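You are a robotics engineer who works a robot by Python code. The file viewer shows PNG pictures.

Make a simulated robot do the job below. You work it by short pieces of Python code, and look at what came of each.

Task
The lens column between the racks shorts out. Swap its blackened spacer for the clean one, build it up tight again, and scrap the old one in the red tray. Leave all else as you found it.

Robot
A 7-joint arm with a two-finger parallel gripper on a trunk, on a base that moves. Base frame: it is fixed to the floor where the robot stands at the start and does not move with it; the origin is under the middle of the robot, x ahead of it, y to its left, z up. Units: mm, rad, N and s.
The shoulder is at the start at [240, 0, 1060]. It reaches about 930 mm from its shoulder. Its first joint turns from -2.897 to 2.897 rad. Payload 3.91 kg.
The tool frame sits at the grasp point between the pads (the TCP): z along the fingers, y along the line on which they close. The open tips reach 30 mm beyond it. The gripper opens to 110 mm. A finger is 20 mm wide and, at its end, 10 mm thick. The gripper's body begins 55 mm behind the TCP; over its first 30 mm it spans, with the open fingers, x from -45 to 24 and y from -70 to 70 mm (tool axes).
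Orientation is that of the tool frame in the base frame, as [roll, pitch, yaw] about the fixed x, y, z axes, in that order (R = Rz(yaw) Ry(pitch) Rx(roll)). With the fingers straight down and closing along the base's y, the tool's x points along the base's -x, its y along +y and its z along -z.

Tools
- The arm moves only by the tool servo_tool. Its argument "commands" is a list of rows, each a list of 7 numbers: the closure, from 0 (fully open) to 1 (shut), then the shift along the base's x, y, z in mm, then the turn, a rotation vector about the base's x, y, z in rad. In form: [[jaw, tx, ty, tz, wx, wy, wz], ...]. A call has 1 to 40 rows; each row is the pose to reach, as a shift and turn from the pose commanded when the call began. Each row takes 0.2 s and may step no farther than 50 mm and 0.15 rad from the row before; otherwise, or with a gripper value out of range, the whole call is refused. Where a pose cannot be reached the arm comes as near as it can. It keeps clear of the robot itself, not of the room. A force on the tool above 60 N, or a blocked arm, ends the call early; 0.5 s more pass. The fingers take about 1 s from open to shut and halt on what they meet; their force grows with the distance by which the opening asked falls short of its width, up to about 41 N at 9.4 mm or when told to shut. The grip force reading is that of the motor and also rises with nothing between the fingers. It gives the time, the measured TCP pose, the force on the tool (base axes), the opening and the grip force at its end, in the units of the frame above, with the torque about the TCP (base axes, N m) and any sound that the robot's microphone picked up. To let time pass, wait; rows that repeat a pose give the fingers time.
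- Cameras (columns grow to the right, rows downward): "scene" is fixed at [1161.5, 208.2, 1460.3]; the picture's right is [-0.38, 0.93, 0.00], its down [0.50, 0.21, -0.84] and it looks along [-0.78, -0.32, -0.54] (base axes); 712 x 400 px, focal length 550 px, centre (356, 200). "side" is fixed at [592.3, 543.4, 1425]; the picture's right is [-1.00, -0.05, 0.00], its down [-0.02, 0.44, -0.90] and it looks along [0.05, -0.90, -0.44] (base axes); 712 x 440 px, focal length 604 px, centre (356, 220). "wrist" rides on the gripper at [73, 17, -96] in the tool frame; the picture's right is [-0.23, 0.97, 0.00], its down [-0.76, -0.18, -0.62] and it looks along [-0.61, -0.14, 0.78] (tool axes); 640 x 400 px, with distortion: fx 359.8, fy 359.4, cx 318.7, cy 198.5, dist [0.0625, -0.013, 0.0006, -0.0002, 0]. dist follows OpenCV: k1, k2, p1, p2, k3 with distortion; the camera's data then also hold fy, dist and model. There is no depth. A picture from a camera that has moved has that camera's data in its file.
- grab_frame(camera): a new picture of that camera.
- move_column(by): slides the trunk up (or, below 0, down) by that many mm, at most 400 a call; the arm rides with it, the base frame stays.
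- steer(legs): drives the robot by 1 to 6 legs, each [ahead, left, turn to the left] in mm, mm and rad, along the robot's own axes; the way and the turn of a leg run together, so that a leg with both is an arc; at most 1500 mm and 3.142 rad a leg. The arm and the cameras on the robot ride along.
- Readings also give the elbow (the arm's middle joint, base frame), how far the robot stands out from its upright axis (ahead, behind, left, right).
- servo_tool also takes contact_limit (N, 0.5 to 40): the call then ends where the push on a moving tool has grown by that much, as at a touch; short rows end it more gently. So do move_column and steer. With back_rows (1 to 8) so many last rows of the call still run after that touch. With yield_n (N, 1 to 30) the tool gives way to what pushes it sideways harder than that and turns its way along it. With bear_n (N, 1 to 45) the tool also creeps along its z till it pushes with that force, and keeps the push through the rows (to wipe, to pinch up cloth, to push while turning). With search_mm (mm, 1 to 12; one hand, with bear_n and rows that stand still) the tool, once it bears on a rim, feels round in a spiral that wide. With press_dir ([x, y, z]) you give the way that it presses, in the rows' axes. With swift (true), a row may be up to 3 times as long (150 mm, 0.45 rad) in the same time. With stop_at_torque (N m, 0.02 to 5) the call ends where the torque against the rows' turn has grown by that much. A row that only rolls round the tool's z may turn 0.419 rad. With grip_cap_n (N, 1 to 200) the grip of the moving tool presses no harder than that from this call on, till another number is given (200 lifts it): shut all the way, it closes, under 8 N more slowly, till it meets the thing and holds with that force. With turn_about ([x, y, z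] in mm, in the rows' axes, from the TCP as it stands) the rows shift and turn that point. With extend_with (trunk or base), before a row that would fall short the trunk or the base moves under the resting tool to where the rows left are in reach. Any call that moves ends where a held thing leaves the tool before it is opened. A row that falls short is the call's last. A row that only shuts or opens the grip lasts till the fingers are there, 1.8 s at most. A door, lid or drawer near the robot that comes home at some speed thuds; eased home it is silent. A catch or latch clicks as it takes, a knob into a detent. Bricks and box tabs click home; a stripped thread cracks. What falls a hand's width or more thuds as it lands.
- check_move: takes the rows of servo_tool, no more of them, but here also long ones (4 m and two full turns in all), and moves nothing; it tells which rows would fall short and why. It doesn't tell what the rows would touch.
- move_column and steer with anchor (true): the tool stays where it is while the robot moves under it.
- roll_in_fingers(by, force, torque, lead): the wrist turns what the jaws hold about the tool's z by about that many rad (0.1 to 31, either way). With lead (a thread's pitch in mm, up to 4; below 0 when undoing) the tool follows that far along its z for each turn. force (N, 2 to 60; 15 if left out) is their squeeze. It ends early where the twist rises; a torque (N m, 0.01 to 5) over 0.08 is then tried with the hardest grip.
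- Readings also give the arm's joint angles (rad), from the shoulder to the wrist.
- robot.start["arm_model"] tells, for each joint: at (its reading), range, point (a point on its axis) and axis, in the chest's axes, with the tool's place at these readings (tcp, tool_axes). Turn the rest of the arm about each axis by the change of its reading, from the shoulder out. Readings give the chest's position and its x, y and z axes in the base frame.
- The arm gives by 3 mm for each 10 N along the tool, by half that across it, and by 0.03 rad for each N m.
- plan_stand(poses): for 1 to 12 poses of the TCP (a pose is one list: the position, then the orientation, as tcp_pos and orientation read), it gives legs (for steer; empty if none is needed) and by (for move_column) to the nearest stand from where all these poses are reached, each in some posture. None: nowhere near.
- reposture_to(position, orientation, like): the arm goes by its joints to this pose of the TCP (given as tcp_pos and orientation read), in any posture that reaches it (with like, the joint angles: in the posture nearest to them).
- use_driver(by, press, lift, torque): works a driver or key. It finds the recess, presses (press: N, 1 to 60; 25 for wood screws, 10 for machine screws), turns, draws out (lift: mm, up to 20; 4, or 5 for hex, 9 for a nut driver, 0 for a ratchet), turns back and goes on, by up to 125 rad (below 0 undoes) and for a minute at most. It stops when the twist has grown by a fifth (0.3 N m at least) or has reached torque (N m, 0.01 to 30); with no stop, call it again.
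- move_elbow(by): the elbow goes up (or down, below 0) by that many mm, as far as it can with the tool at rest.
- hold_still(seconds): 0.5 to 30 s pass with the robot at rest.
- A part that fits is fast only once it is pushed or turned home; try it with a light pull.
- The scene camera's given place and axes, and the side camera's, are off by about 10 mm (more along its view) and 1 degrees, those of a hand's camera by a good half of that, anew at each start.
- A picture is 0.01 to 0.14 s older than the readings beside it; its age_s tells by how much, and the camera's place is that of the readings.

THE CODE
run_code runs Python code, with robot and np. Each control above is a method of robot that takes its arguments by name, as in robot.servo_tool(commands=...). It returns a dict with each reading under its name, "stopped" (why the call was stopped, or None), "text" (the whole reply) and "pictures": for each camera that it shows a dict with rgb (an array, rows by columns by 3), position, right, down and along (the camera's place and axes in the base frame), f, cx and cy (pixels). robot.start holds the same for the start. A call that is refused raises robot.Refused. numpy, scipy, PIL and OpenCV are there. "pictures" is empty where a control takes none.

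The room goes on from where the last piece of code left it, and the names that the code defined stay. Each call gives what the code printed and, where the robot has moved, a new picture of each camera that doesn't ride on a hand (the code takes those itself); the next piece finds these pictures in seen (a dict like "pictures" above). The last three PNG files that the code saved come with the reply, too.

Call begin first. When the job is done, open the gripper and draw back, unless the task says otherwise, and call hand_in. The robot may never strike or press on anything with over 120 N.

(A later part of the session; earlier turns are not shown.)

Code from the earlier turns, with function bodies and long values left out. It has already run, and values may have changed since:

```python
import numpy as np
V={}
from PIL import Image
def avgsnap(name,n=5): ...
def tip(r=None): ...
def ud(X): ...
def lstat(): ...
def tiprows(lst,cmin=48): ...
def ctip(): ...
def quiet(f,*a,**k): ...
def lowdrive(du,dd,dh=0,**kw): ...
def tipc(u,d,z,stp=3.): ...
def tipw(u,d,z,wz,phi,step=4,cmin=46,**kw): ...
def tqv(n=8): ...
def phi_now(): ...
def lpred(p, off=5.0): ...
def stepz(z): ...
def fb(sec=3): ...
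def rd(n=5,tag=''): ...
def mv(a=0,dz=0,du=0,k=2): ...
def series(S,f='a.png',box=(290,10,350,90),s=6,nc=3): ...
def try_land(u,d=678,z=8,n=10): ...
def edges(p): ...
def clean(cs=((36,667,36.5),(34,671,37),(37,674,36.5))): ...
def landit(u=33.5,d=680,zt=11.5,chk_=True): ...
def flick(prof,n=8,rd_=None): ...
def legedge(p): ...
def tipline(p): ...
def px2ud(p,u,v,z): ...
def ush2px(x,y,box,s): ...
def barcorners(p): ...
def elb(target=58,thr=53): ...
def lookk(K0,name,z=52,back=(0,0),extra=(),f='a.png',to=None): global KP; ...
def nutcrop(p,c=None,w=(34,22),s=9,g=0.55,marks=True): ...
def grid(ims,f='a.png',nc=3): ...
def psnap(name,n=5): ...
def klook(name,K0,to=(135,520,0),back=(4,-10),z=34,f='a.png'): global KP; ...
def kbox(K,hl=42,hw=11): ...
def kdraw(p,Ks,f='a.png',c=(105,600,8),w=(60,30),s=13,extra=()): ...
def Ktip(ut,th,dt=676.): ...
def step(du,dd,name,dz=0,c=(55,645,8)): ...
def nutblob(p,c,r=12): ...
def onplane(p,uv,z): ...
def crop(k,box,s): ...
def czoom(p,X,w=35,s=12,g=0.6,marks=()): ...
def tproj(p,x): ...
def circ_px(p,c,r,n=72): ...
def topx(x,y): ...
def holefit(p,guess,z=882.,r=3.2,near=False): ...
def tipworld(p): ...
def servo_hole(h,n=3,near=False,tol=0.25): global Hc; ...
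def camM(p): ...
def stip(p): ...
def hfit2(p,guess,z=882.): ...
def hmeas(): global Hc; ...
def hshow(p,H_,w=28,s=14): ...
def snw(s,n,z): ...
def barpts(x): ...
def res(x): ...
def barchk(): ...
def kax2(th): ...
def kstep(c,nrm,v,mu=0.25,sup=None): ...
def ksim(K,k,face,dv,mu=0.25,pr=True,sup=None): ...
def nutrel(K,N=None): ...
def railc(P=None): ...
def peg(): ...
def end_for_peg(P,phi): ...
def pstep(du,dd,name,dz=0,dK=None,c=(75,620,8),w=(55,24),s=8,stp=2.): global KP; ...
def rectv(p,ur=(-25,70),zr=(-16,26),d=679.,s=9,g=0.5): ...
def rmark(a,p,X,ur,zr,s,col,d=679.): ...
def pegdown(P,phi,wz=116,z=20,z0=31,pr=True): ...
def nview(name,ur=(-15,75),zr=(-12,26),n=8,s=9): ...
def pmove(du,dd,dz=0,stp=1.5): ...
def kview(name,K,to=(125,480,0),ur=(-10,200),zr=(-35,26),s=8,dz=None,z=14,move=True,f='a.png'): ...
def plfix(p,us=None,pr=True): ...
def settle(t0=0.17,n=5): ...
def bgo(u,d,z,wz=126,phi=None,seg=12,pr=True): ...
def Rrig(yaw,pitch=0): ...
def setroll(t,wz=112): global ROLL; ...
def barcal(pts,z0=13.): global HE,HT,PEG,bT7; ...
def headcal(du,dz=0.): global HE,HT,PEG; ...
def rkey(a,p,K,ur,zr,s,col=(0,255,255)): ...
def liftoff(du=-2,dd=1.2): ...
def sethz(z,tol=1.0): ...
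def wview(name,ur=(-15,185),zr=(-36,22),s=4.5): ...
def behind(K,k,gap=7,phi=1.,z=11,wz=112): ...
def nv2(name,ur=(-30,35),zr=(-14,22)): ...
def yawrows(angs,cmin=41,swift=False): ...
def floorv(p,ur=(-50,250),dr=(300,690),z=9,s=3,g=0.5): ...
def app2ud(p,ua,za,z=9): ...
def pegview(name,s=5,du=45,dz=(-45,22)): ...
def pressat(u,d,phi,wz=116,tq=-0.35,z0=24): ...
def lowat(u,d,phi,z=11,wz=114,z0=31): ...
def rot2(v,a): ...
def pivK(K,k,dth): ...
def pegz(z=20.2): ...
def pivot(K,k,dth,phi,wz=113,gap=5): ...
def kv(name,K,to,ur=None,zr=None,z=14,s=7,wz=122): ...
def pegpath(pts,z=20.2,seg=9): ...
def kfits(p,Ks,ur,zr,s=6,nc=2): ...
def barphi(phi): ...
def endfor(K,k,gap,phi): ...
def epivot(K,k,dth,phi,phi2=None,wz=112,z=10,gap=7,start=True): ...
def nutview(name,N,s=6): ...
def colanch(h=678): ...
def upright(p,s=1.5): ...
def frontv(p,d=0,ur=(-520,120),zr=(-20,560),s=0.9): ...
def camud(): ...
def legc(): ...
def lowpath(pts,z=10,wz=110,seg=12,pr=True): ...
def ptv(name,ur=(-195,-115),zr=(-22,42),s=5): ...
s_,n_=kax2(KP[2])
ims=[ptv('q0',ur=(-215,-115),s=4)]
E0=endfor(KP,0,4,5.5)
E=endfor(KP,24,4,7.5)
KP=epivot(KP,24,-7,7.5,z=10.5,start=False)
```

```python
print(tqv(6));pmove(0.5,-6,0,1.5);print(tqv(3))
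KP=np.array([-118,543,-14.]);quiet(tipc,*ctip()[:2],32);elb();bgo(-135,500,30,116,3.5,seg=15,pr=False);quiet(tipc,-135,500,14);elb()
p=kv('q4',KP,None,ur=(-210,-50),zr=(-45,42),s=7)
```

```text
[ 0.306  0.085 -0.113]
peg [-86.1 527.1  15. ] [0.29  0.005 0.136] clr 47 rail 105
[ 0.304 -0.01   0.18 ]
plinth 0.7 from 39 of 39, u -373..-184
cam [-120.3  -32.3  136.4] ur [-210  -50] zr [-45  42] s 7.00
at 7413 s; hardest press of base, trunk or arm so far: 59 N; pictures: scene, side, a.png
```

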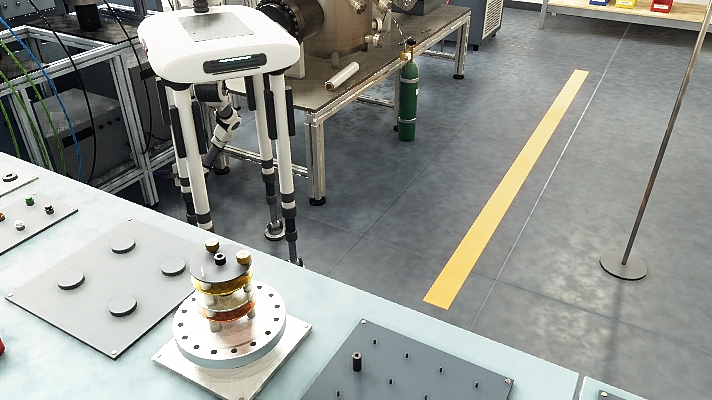

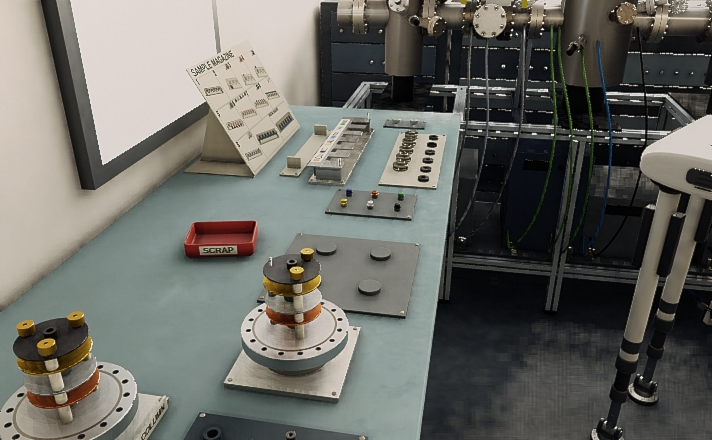

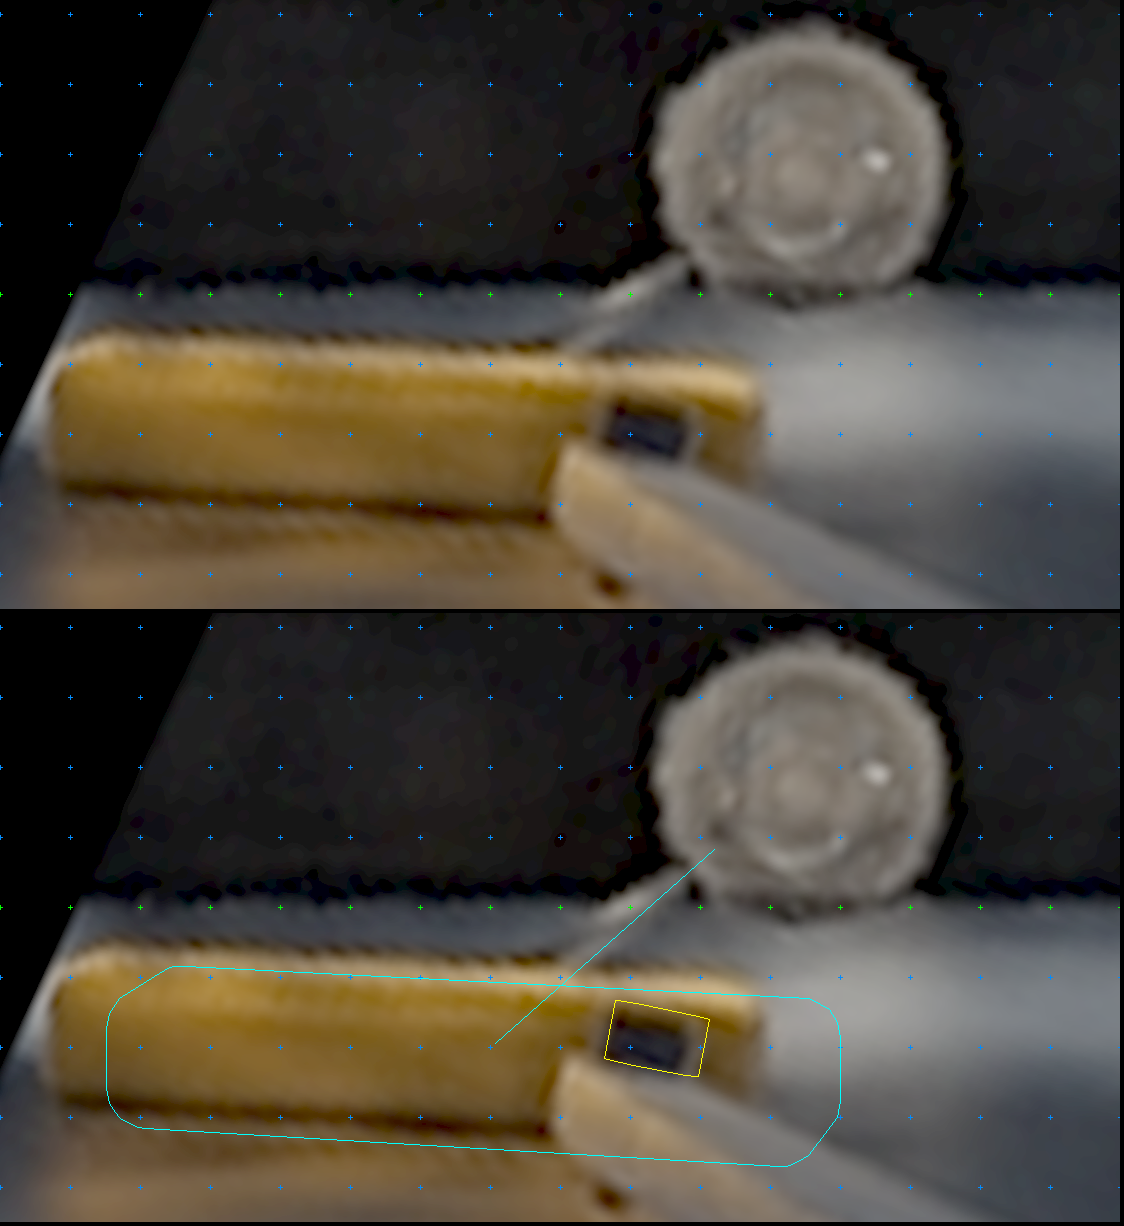

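```python
headcal(1.0);KP=np.array([-110,547,-16.5]);PU=np.array([-164,672.]);s_,n_=kax2(KP[2]);P=KP[:2]+55*s_+11*n_;print(P)
pegdown(P,7,wz=112,z=17);sethz(13.8,0.9);elb();print('leg %.0f'%legc())
def kpv(name,K=None,ur=(-240,-80),zr=(-32,42),s=5):
    V[name]=plfix(avgsnap(name,5),pr=False);a=rectv(V[name],ur,zr,s=s);return a if K is None else rkey(a,V[name],K,ur,zr,s)
ims=[kpv('r0',KP)]
for i in range(3):
    pmove(-5*n_[0],-5*n_[1],0,1.5);ims.append(kpv('r1%d'%i))
grid(ims,nc=2);lstat()
```

```text
[-115.07382688  602.85925421]
predicted clearance 34 err 4.2 [-0.09  0.75 -2.27  0.22 -1.8  -0.95 -0.95]


Traceback (most recent call last):
  File "code270", line 13, in quiet
    with contextlib.redirect_stdout(b): return f(*a,**k)
                                               ~^^^^^^^^
  File "code305", line 5, in tipw
    return lowt(u,d,z,phi,pitch_for(z,wz,phi),step=step,astep=0.008,hold=2,cmin=cmin,**kw)
  File "code245", line 22, in lowt
    R=Rrig(-96.6+phi,pitch);return lowp(wd(u,d,z)-R.apply(HT),R,**kw)
                                   ~~~~^^^^^^^^^^^^^^^^^^^^^^^^^^^^^^
  File "code245", line 13, in lowp
    if clr(P)<cmin or e>3: print('predicted clearance %.0f err %.1f'%(clr(P),e),q.round(2));raise Halt('too near the base')
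                                                                                            ^^^^^^^^^^^^^^^^^^^^^^^^^^^^^^^
Halt: too near the base
at 7426 s; hardest press of base, trunk or arm so far: 59 N; pictures: scene, side
```

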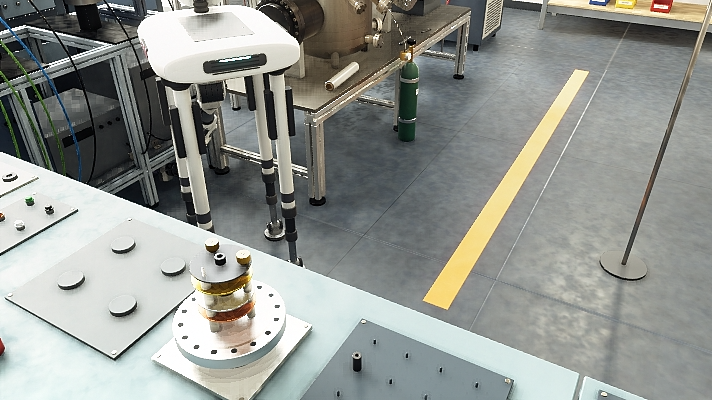

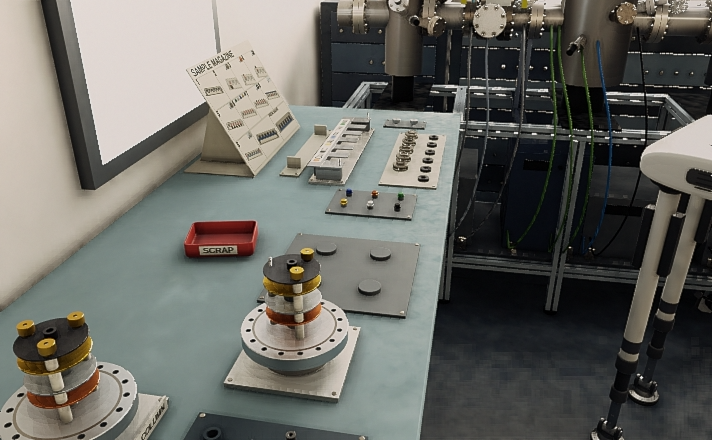

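```python
lstat();c=ctip();quiet(tipw,c[0],c[1]-15,34,114,phi_now(),step=5,cmin=38);elb();bgo(-110,560,34,114,6,seg=12);elb(58,56)
lowdrive(-30,24,contact_limit=15);elb();lstat();print('leg %.0f'%legc())
```

```text
q [ 0.07  0.8  -2.28  0.46 -1.8  -0.92 -1.1 ] h 676.2 clr 46 base [ 106. -633.] el [-178. -240.  410.] wr [-223.9  -35.6  114.7] phi 6.15 pitch -7.98 tip [-118.6  589.2   31.2]
min clr 51
q [ 0.24  0.83 -2.31  0.71 -1.82 -0.9  -1.27] h 676.9 clr 51 base [ 106. -633.] el [-218. -263.  417.] wr [-213.   -65.3  115.2] phi 5.98 pitch -7.56 tip [-109.4  560.4   36.3]
after drive clr 51
q [ 0.25  0.83 -2.3   0.73 -1.82 -0.9  -1.28] h 674.8 clr 50 base [  75. -611.] el [-249. -241.  415.] wr [-241.4  -42.1  113.3] phi 5.98 pitch -7.56 tip [-137.8  583.6   34.4]
q [ 0.25  0.83 -2.3   0.73 -1.82 -0.9  -1.28] h 674.8 clr 50 base [  76. -611.] el [-249. -240.  415.] wr [-241.3  -42.   113.3] phi 5.98 pitch -7.56 tip [-137.7  583.7   34.4]
leg 95
at 7434 s; hardest press of base, trunk or arm so far: 59 N; pictures: scene, side
```

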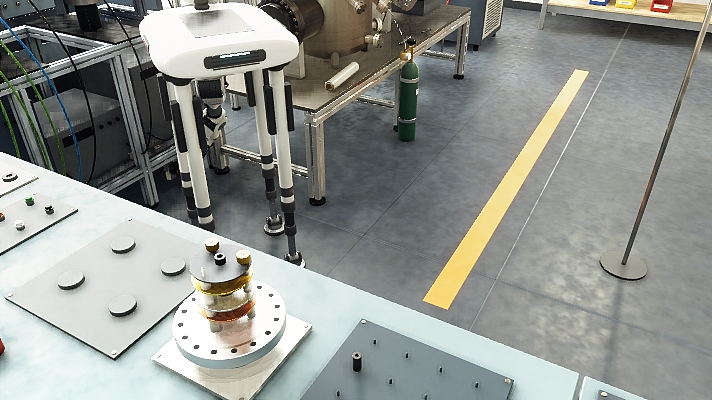

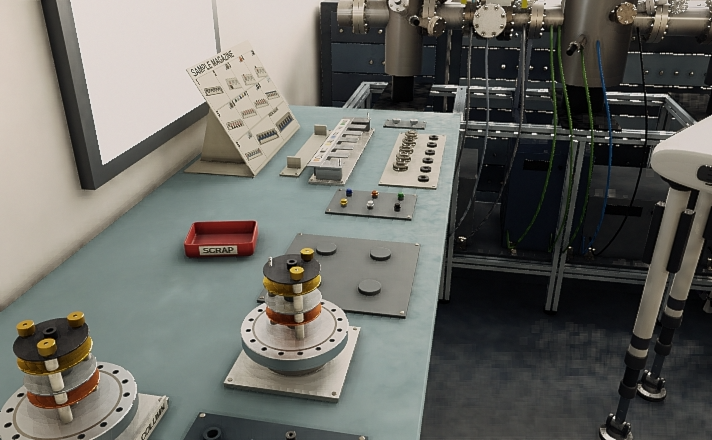

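```python
pegdown(P,6,wz=112,z=17);sethz(13.8,0.9);elb();print('leg %.0f'%legc())
def kpv(name,K=None,ur=(-240,-80),zr=(-32,42),s=5):
    V[name]=plfix(avgsnap(name,5),pr=False);a=rectv(V[name],ur,zr,s=s);return a if K is None else rkey(a,V[name],K,ur,zr,s)
ims=[kpv('r0',KP)]
for i in range(3):
    pmove(-5*n_[0],-5*n_[1],0,1.5);ims.append(kpv('r1%d'%i))
grid(ims,nc=2);lstat()
```

```text
peg [-113.7  606.2   22.8] wanted [-115.1  602.9] end z 20.9 [0.31  0.005 0.252] clr 48 rail 42
end z 14.7 [ 0.31  -0.04   1.178] peg [-113.5  606.1   16.6]
leg 80
peg [-118.8  603.9   16.8] [0.32  0.025 0.46 ] clr 51 rail 42
peg [-122.8  603.3   16.1] [ 0.285  0.    -0.037] clr 50 rail 44
peg [-128.2  601.8   17.5] [ 0.265  0.02  -0.078] clr 50 rail 45
q [ 0.02  0.87 -2.48  0.57 -1.52 -0.95 -1.2 ] h 670.8 clr 54 base [  76. -611.] el [-212. -201.  418.] wr [-232.1   -9.3  111.2] phi 6.17 pitch -9.10 tip [-126.6  613.7   15.4]
at 7458 s; hardest press of base, trunk or arm so far: 59 N; pictures: scene, side, a.png
```

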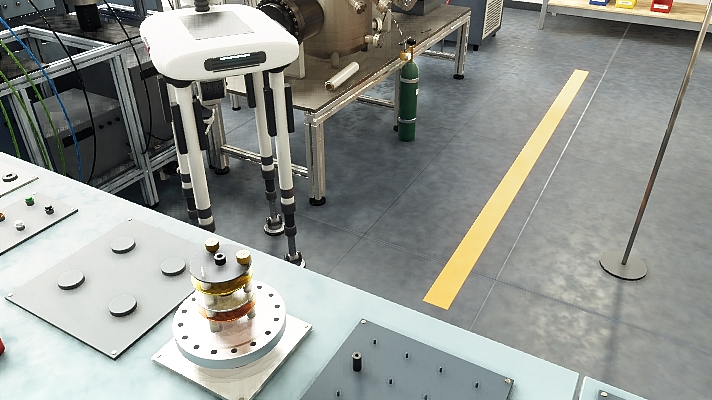

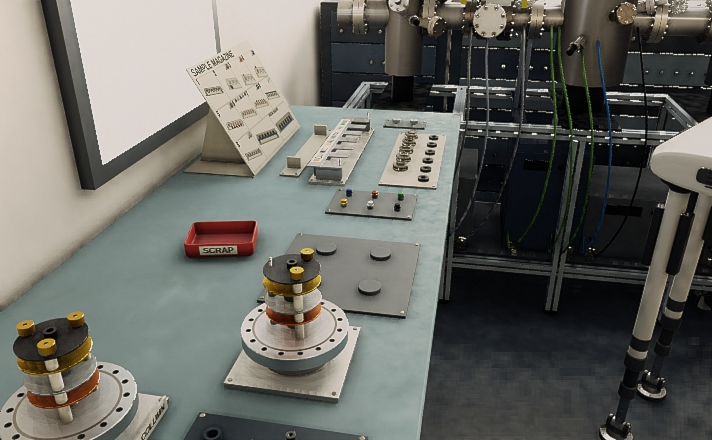

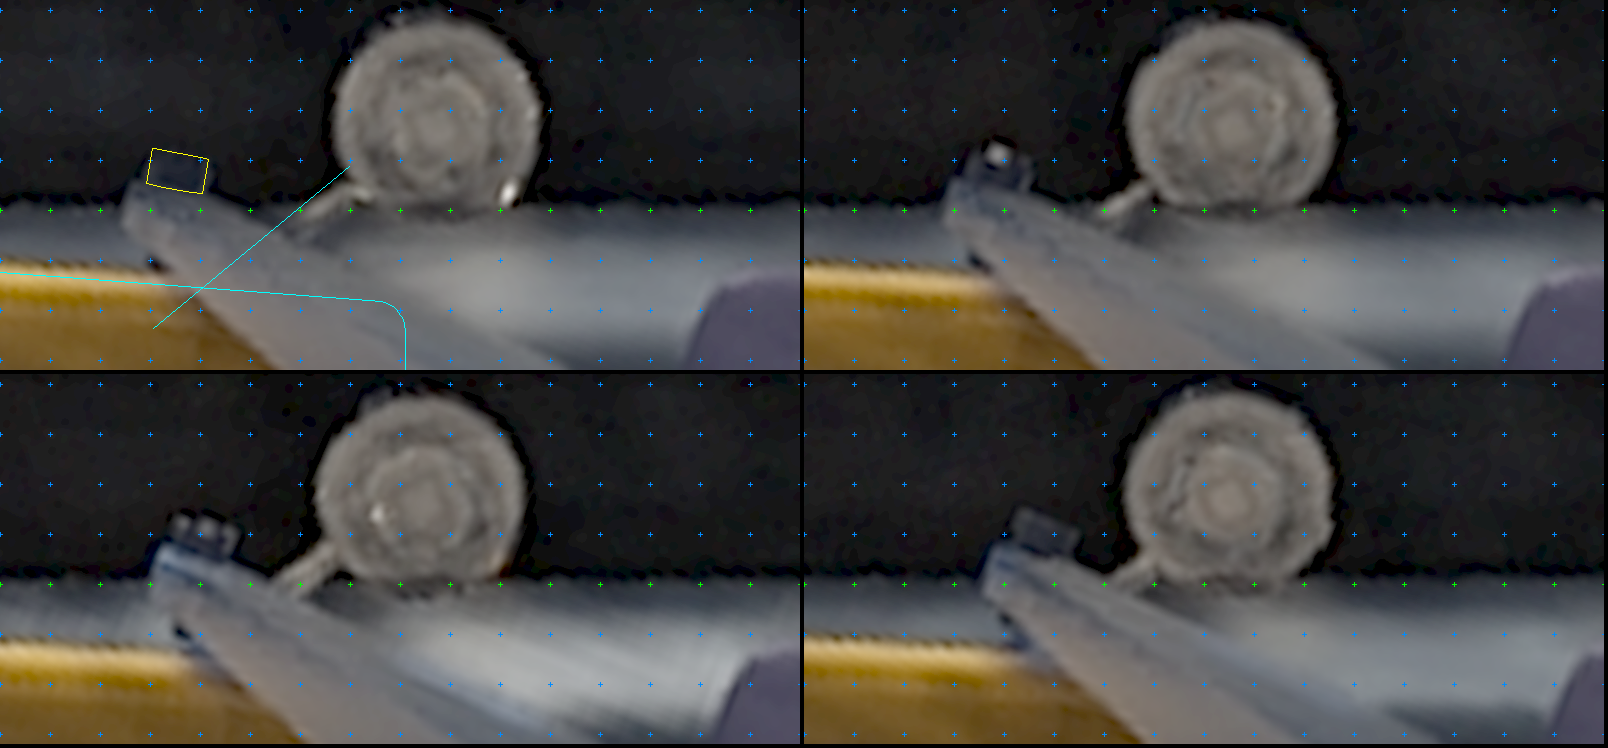

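```python
quiet(tiprows,[(0,0,3),(0,0,6),(4,1,8),(8,1,8),(12,1,8),(12,1,8)],cmin=41);elb();sethz(16,1.5)
for i in range(6):
    quiet(tiprows,[(0,0,-0.6),(0,0,-1.2),(0,0,-1.2)],cmin=41);t=tqv(2);print(ud(tip()).round(1),t)
    if t[0]<0.22 or ud(tip())[2]<11.5: break
ims=[kpv('r2',KP)]
for i in range(3):
    pmove(-5*n_[0],-5*n_[1],0,1.5);ims.append(kpv('r3%d'%i))
grid(ims,nc=2);lstat()
```

```text
end z 14.1 [ 0.27   0.    -0.088] peg [-115.4  603.1   16.1]
[-114.3  614.9   14.1] [0.3   0.01  0.203]
[-114.3  614.9   14.1] [0.3   0.025 0.059]
[-114.3  614.9   14.1] [ 0.295  0.    -0.258]
[-114.7  615.7   13. ] [ 0.285 -0.01   0.264]
[-115.6  614.6   12.4] [ 0.295  0.015 -0.133]
[-114.3  615.3   12.2] [ 0.06  -0.045  0.331]
peg [-120.7  600.4   13.5] [0.06  0.07  0.193] clr 45 rail 46
peg [-124.2  598.1   11.8] [-0.089  0.25   0.297] clr 50 rail 45
peg [-131.1  597.6   11.7] [-0.1    0.185 -0.865] clr 49 rail 47
q [ 0.06  0.86 -2.42  0.6  -1.6  -0.91 -1.22] h 670.4 clr 53 base [  75. -611.] el [-219. -207.  417.] wr [-233.5  -12.4  113.4] phi 5.81 pitch -9.82 tip [-132.1  610.     9.6]
at 7486 s; hardest press of base, trunk or arm so far: 59 N; pictures: scene, side, a.png
```

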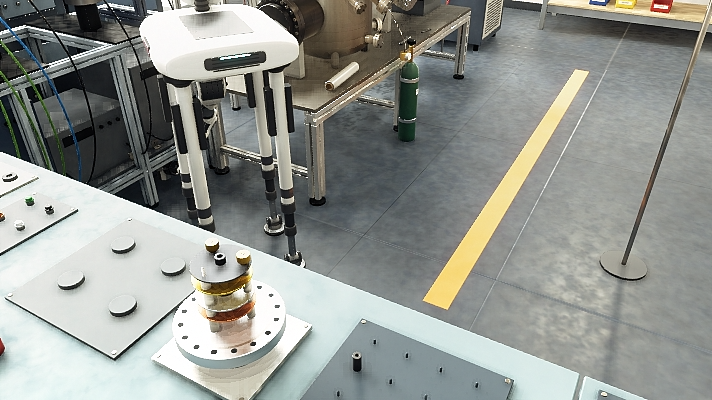

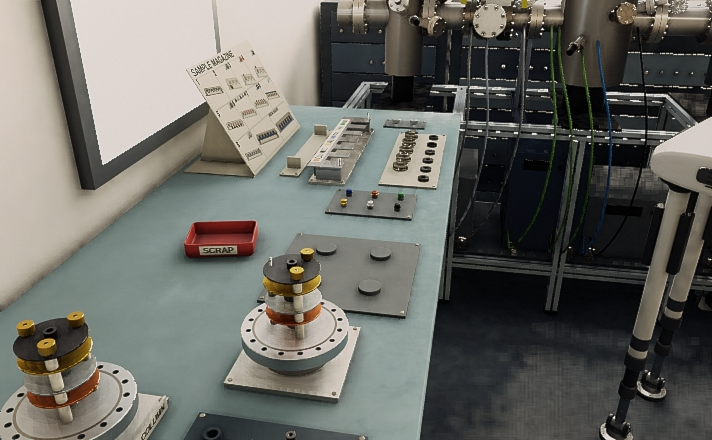

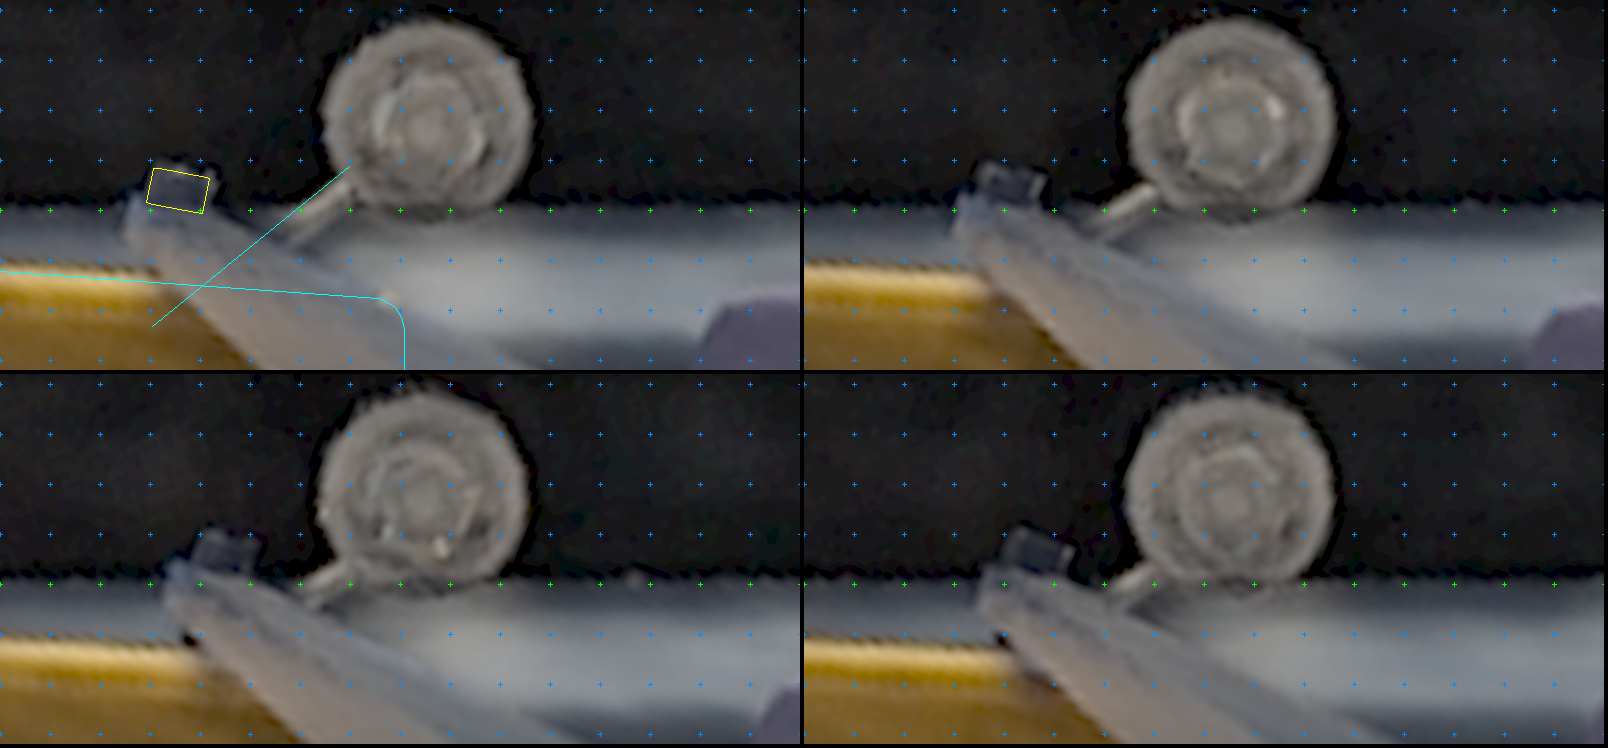

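```python
for i in range(5):
    quiet(tiprows,[(0.3,0,0.6),(0.6,0,1.2),(0.6,0,1.2)],cmin=41);t=tqv(2);print(ud(tip()).round(1),t)
    if t[0]>0.24: break
Image.fromarray(kpv('r4',KP,ur=(-200,-90),zr=(-32,25),s=12)).save('a.png');print(peg(),camud())
```

```text
[-132.4  609.7    9.3] [-0.06   0.015 -0.257]
[-129.5  609.4    8.6] [-0.015  0.05  -0.065]
[-128.3  609.6   10.5] [0.28  0.015 0.35 ]
[-129.39993874  597.87183898   12.53413452] [-136.48327629   75.45253678  131.06446225]
at 7492 s; hardest press of base, trunk or arm so far: 59 N; pictures: scene, side, a.png
```

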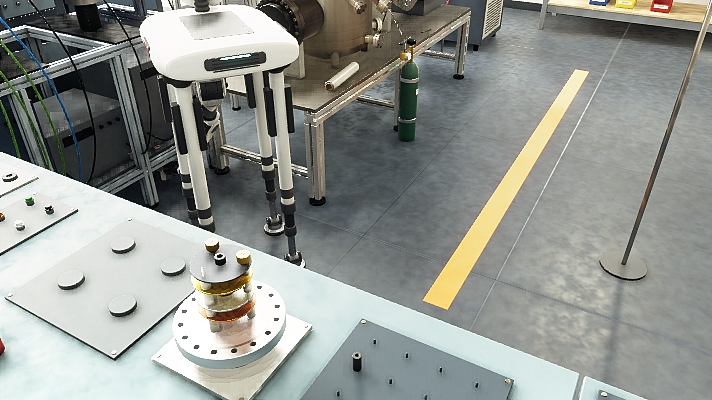

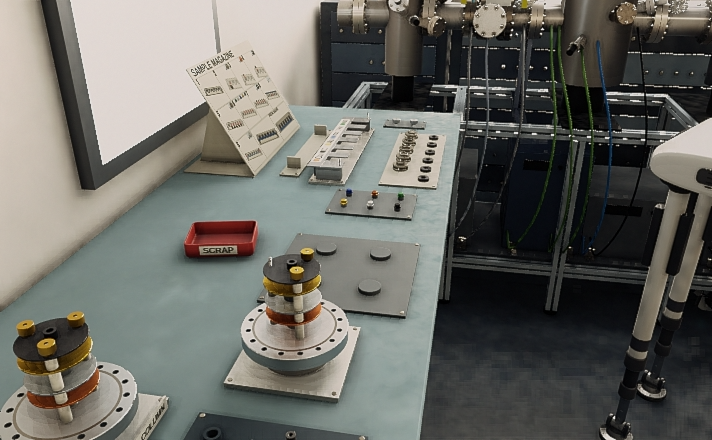

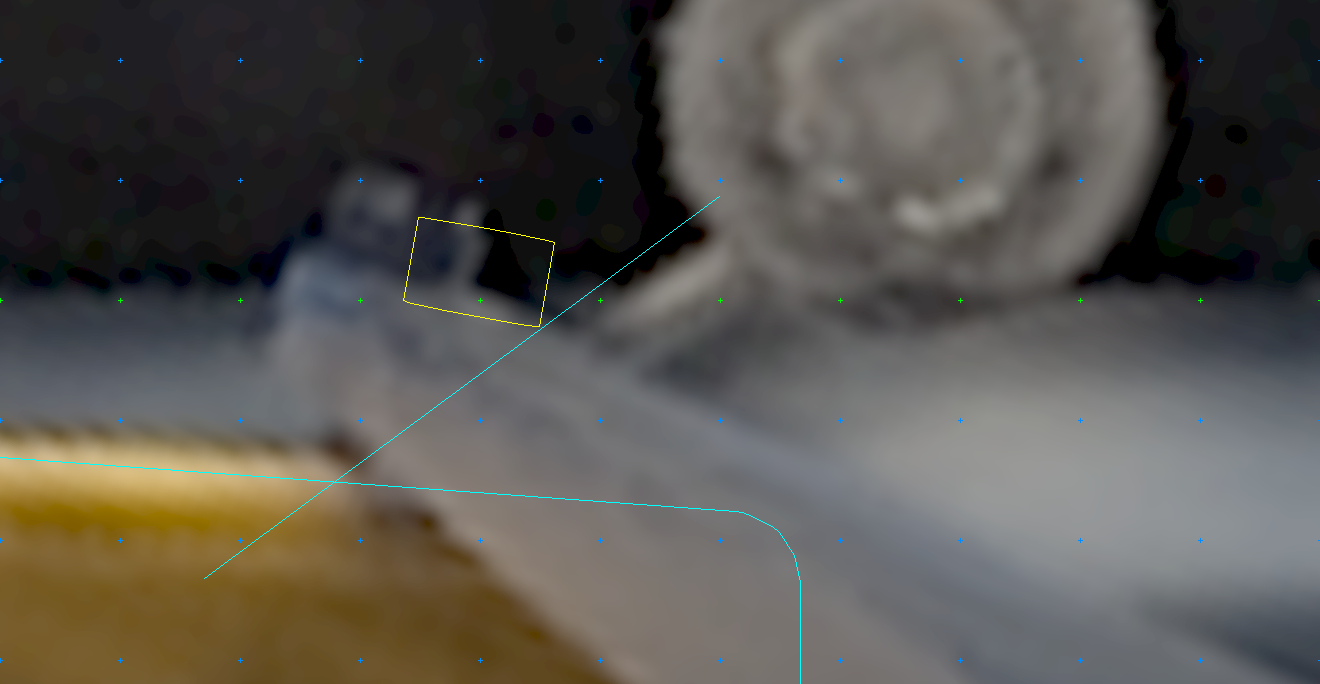

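```python
headcal(5.2,1.6);print(ud(tip()),ctip(),peg())
ims=[]
for i in range(4):
    pmove(-4*n_[0],-4*n_[1]+0.7,0.3*(i==0),1.5);ims.append(kpv('r5%d'%i,KP if i==3 else None))
grid(ims,nc=2);lstat()
```

```text
[-123.33353008  609.55365984   13.12387147] [-123.50286455  609.69572099   15.1028968 ] [-124.61652488  597.79698548   15.12514761]
peg [-127.3  597.2   16.6] [0.255 0.12  0.007] clr 47 rail 48
peg [-130.4  597.7   17.4] [0.216 0.19  0.446] clr 49 rail 48
peg [-136.4  597.    15.7] [0.235 0.03  0.027] clr 50 rail 48
peg [-137.6  595.7   18.6] [0.226 0.195 0.002] clr 51 rail 48
q [ 0.09  0.86 -2.41  0.58 -1.65 -0.92 -1.18] h 669.4 clr 52 base [  76. -611.] el [-224. -211.  416.] wr [-246.3  -15.2  112.7] phi 6.12 pitch -9.34 tip [-136.6  607.5   17. ]
at 7504 s; hardest press of base, trunk or arm so far: 59 N; pictures: scene, side, a.png
```

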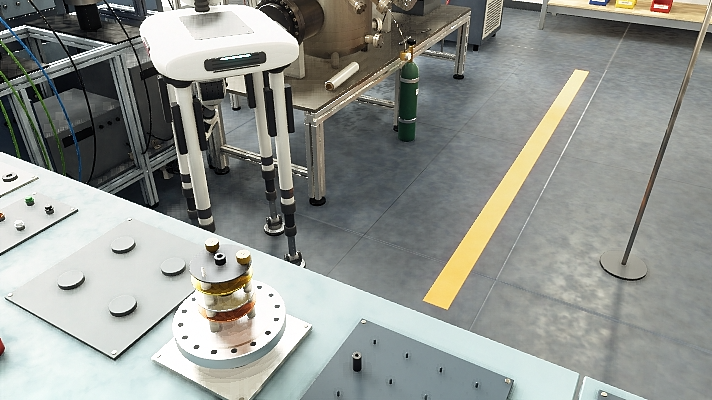

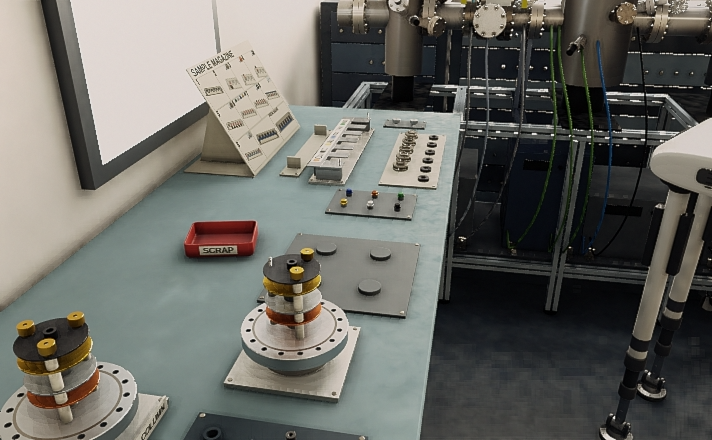

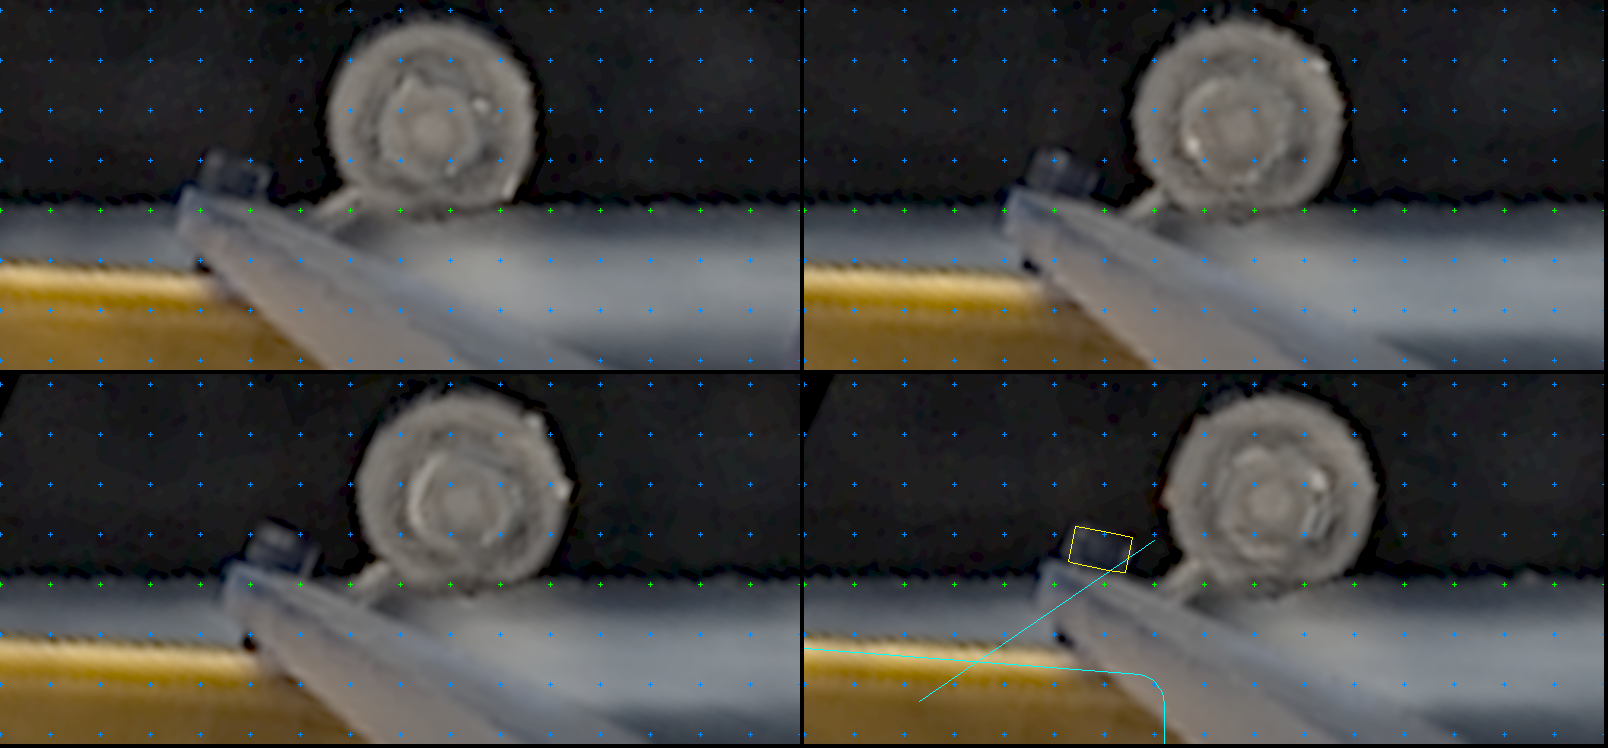

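```python
ims=[]
for i in range(6):
    pmove(-5,0.3,0,1.5)
    if ud(tip())[2]>16.3: quiet(tiprows,[(0,0,-0.5),(0,0,-1),(0,0,-1)],cmin=41)
    if i%2==1: ims.append(kpv('r6%d'%i,KP,ur=(-260,-100)))
grid(ims,nc=2);lstat()
```

```text
peg [-144.   595.5   17.7] [0.25  0.165 0.123] clr 48 rail 49
peg [-149.3  597.    17.7] [ 0.285  0.015 -0.202] clr 50 rail 47
peg [-154.7  596.3   15.8] [0.315 0.01  0.157] clr 49 rail 48
peg [-161.2  596.5   16.1] [ 0.315  0.    -0.633] clr 49 rail 48
peg [-165.   598.1   17.6] [ 0.315 -0.005  0.377] clr 48 rail 46
peg [-169.8  597.7   15.6] [ 0.28   0.02  -0.292] clr 44 rail 48
q [ 0.05  0.83 -2.4   0.42 -1.72 -0.94 -1.03] h 669.2 clr 44 base [  76. -611.] el [-210. -214.  406.] wr [-276.6  -13.   112. ] phi 5.97 pitch -9.49 tip [-168.5  609.7   14.6]
at 7522 s; hardest press of base, trunk or arm so far: 59 N; pictures: scene, side, a.png
```

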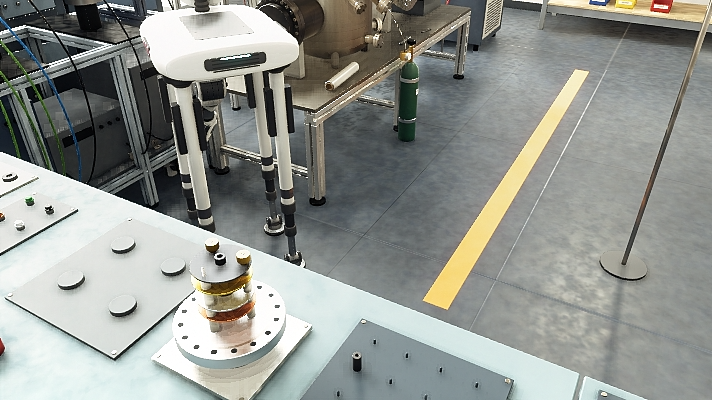

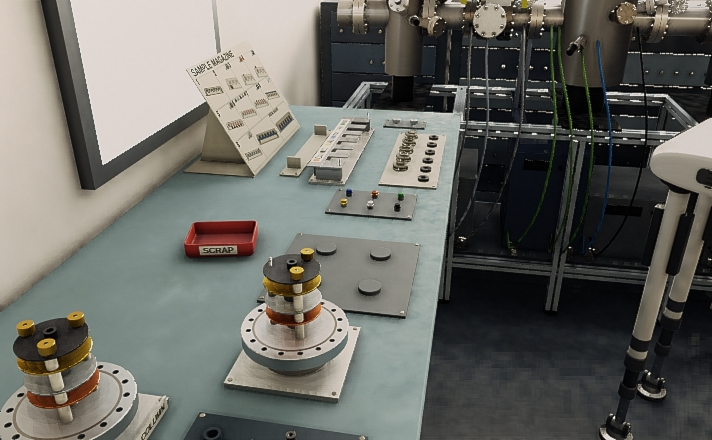

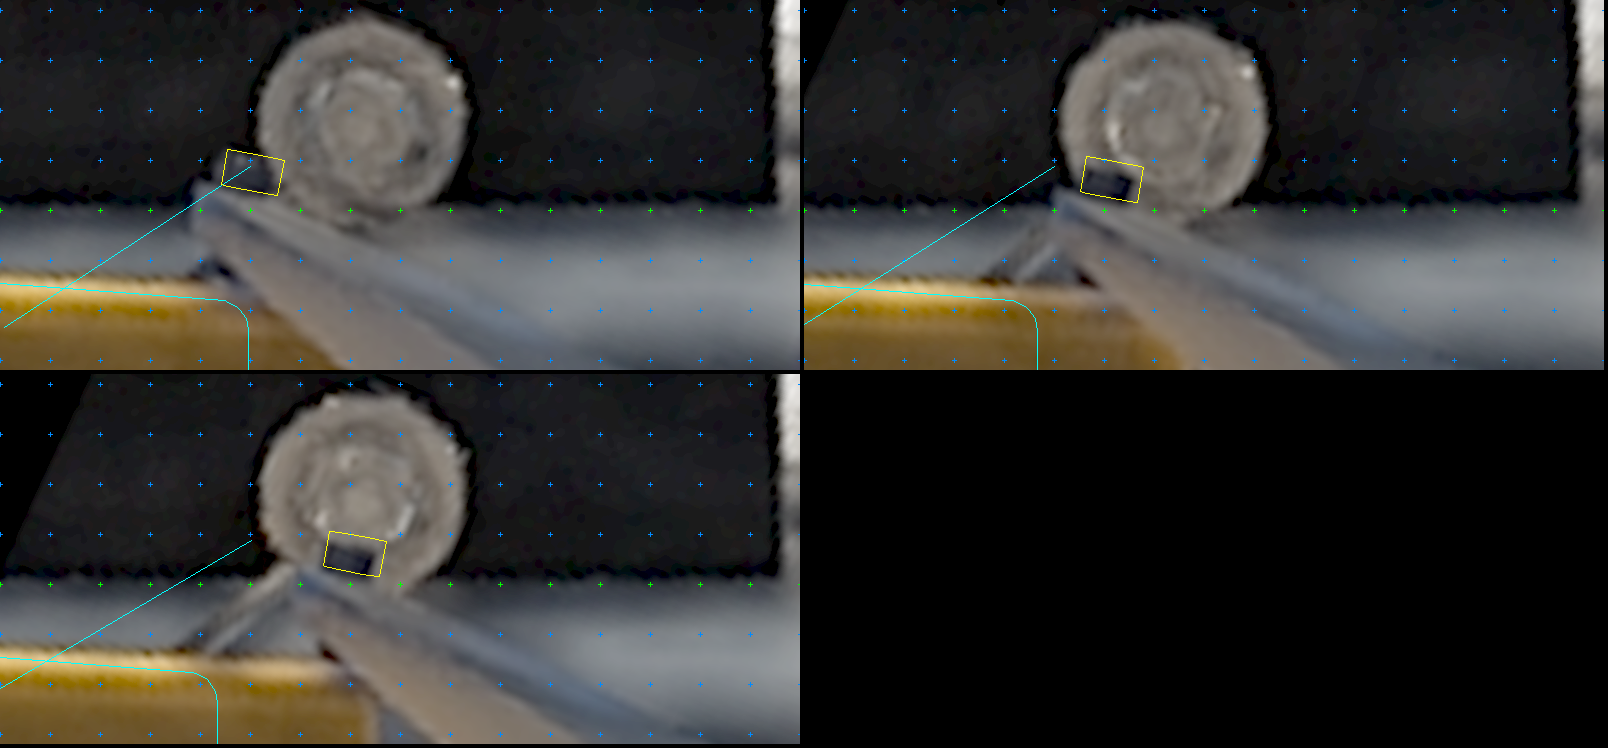

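```python
headcal(1.2);quiet(tipc,ctip()[0]+6,ctip()[1]-6,32);elb();bgo(-165,560,32,114,3,seg=12,pr=False)
KP=np.array([-135,544,-9.5]);PU=np.array([-172.5,672.])
p=kv('s1',KP,(-165,505,1),ur=(-230,-60),zr=(-45,42),wz=116);lstat()
```

```text
plinth 0.9 from 44 of 44, u -400..-193
cam [-132.9  -26.   135.2] ur [-230  -60] zr [-45  42] s 7.00
q [ 0.5   0.93 -2.52  1.15 -1.55 -0.93 -1.63] h 666.8 clr 54 base [  75. -611.] el [-306. -287.  428.] wr [-220.5 -123.6  117.1] phi 1.22 pitch -9.99 tip [-163.2  505.    14.3]
at 7542 s; hardest press of base, trunk or arm so far: 59 N; pictures: scene, side, a.png
```

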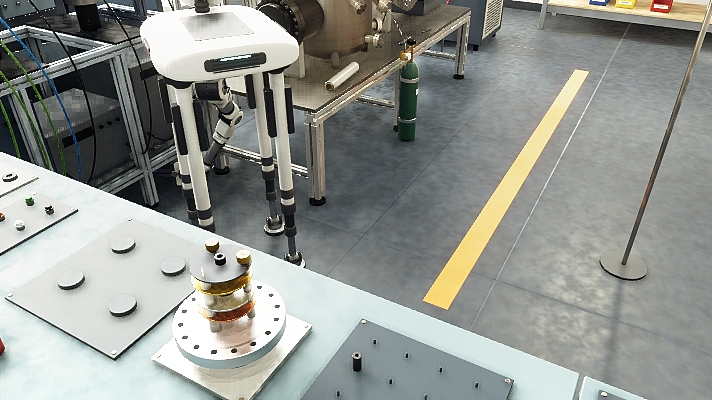

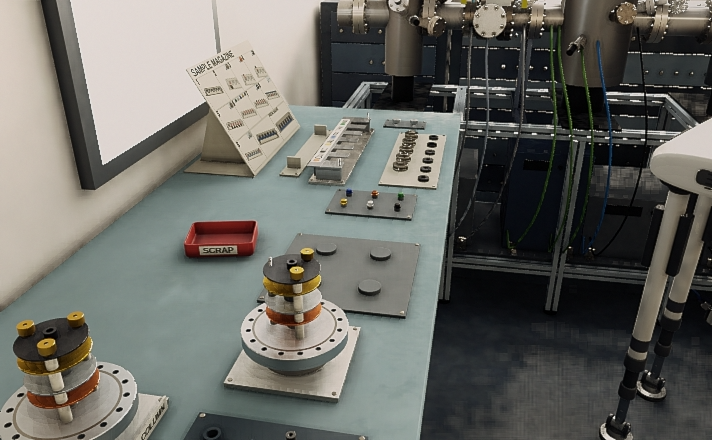

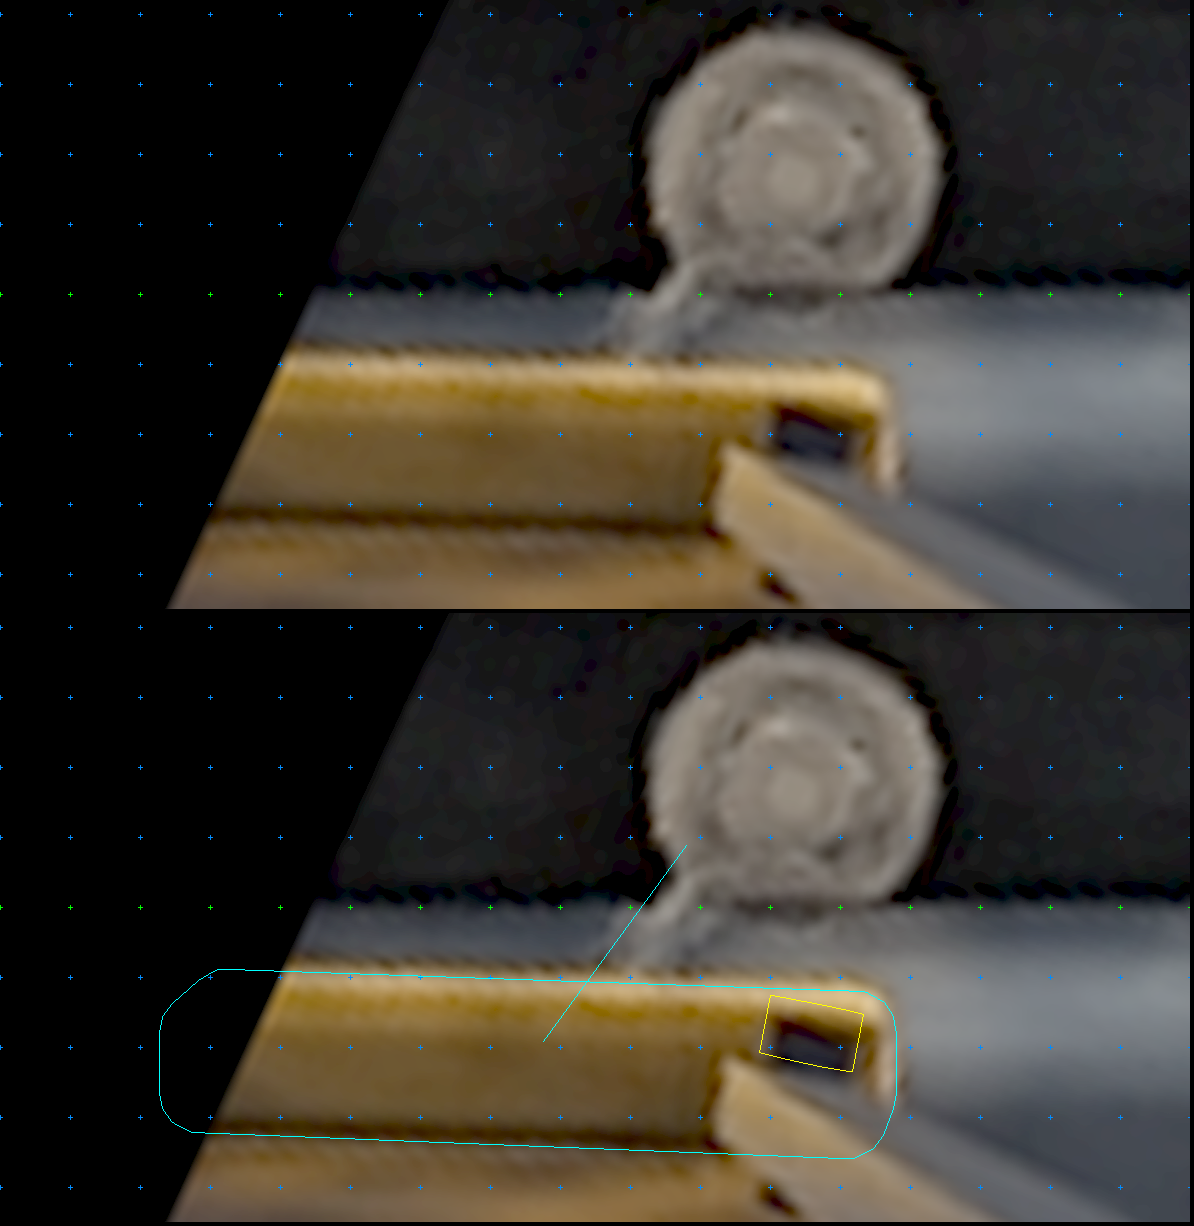

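```python
headcal(0,-1.5);KP=np.array([-134.5,545,-10.])
lowat(-194,539,1,z=10.5,wz=112)
lowpath([(-183,539,1.5),(-147,539,3.5)],z=10.5,wz=112,seg=8)
pmove(-5,0,0,2)
KP=np.array([-102,553,-23.]);p=kv('s2',KP,(-120,510,5),ur=(-210,-10),zr=(-45,42),wz=116);print('leg %.0f'%legc())
```

```text
end z 8.8 [0.273 0.01  0.354] peg [-190.7  525.4   11.9]
end [-190.6  537.6    8.9]
0.29/-0.02/7 0.28/-0.04/15 0.29/-0.02/11 0.32/-0.02/12 0.35/0.00/10 0.30/-0.06/10 0.30/0.04/11 
q [ 0.42  0.89 -2.43  1.   -1.66 -0.88 -1.5 ] h 667.9 clr 52 base [  76. -611.] el [-288. -269.  421.] wr [-229.2  -86.6  111.2] phi 3.54 pitch -9.65 tip [-146.1  539.5   10.7]
peg [-151.4  526.7   11.8] [ 0.31  -0.015  0.135] clr 49 rail 110
plinth 2.2 from 34 of 34, u -355..-145
cam [-124.7  -23.4  136.3] ur [-210  -10] zr [-45  42] s 7.00
leg 78
at 7580 s; hardest press of base, trunk or arm so far: 59 N; pictures: scene, side, a.png
```

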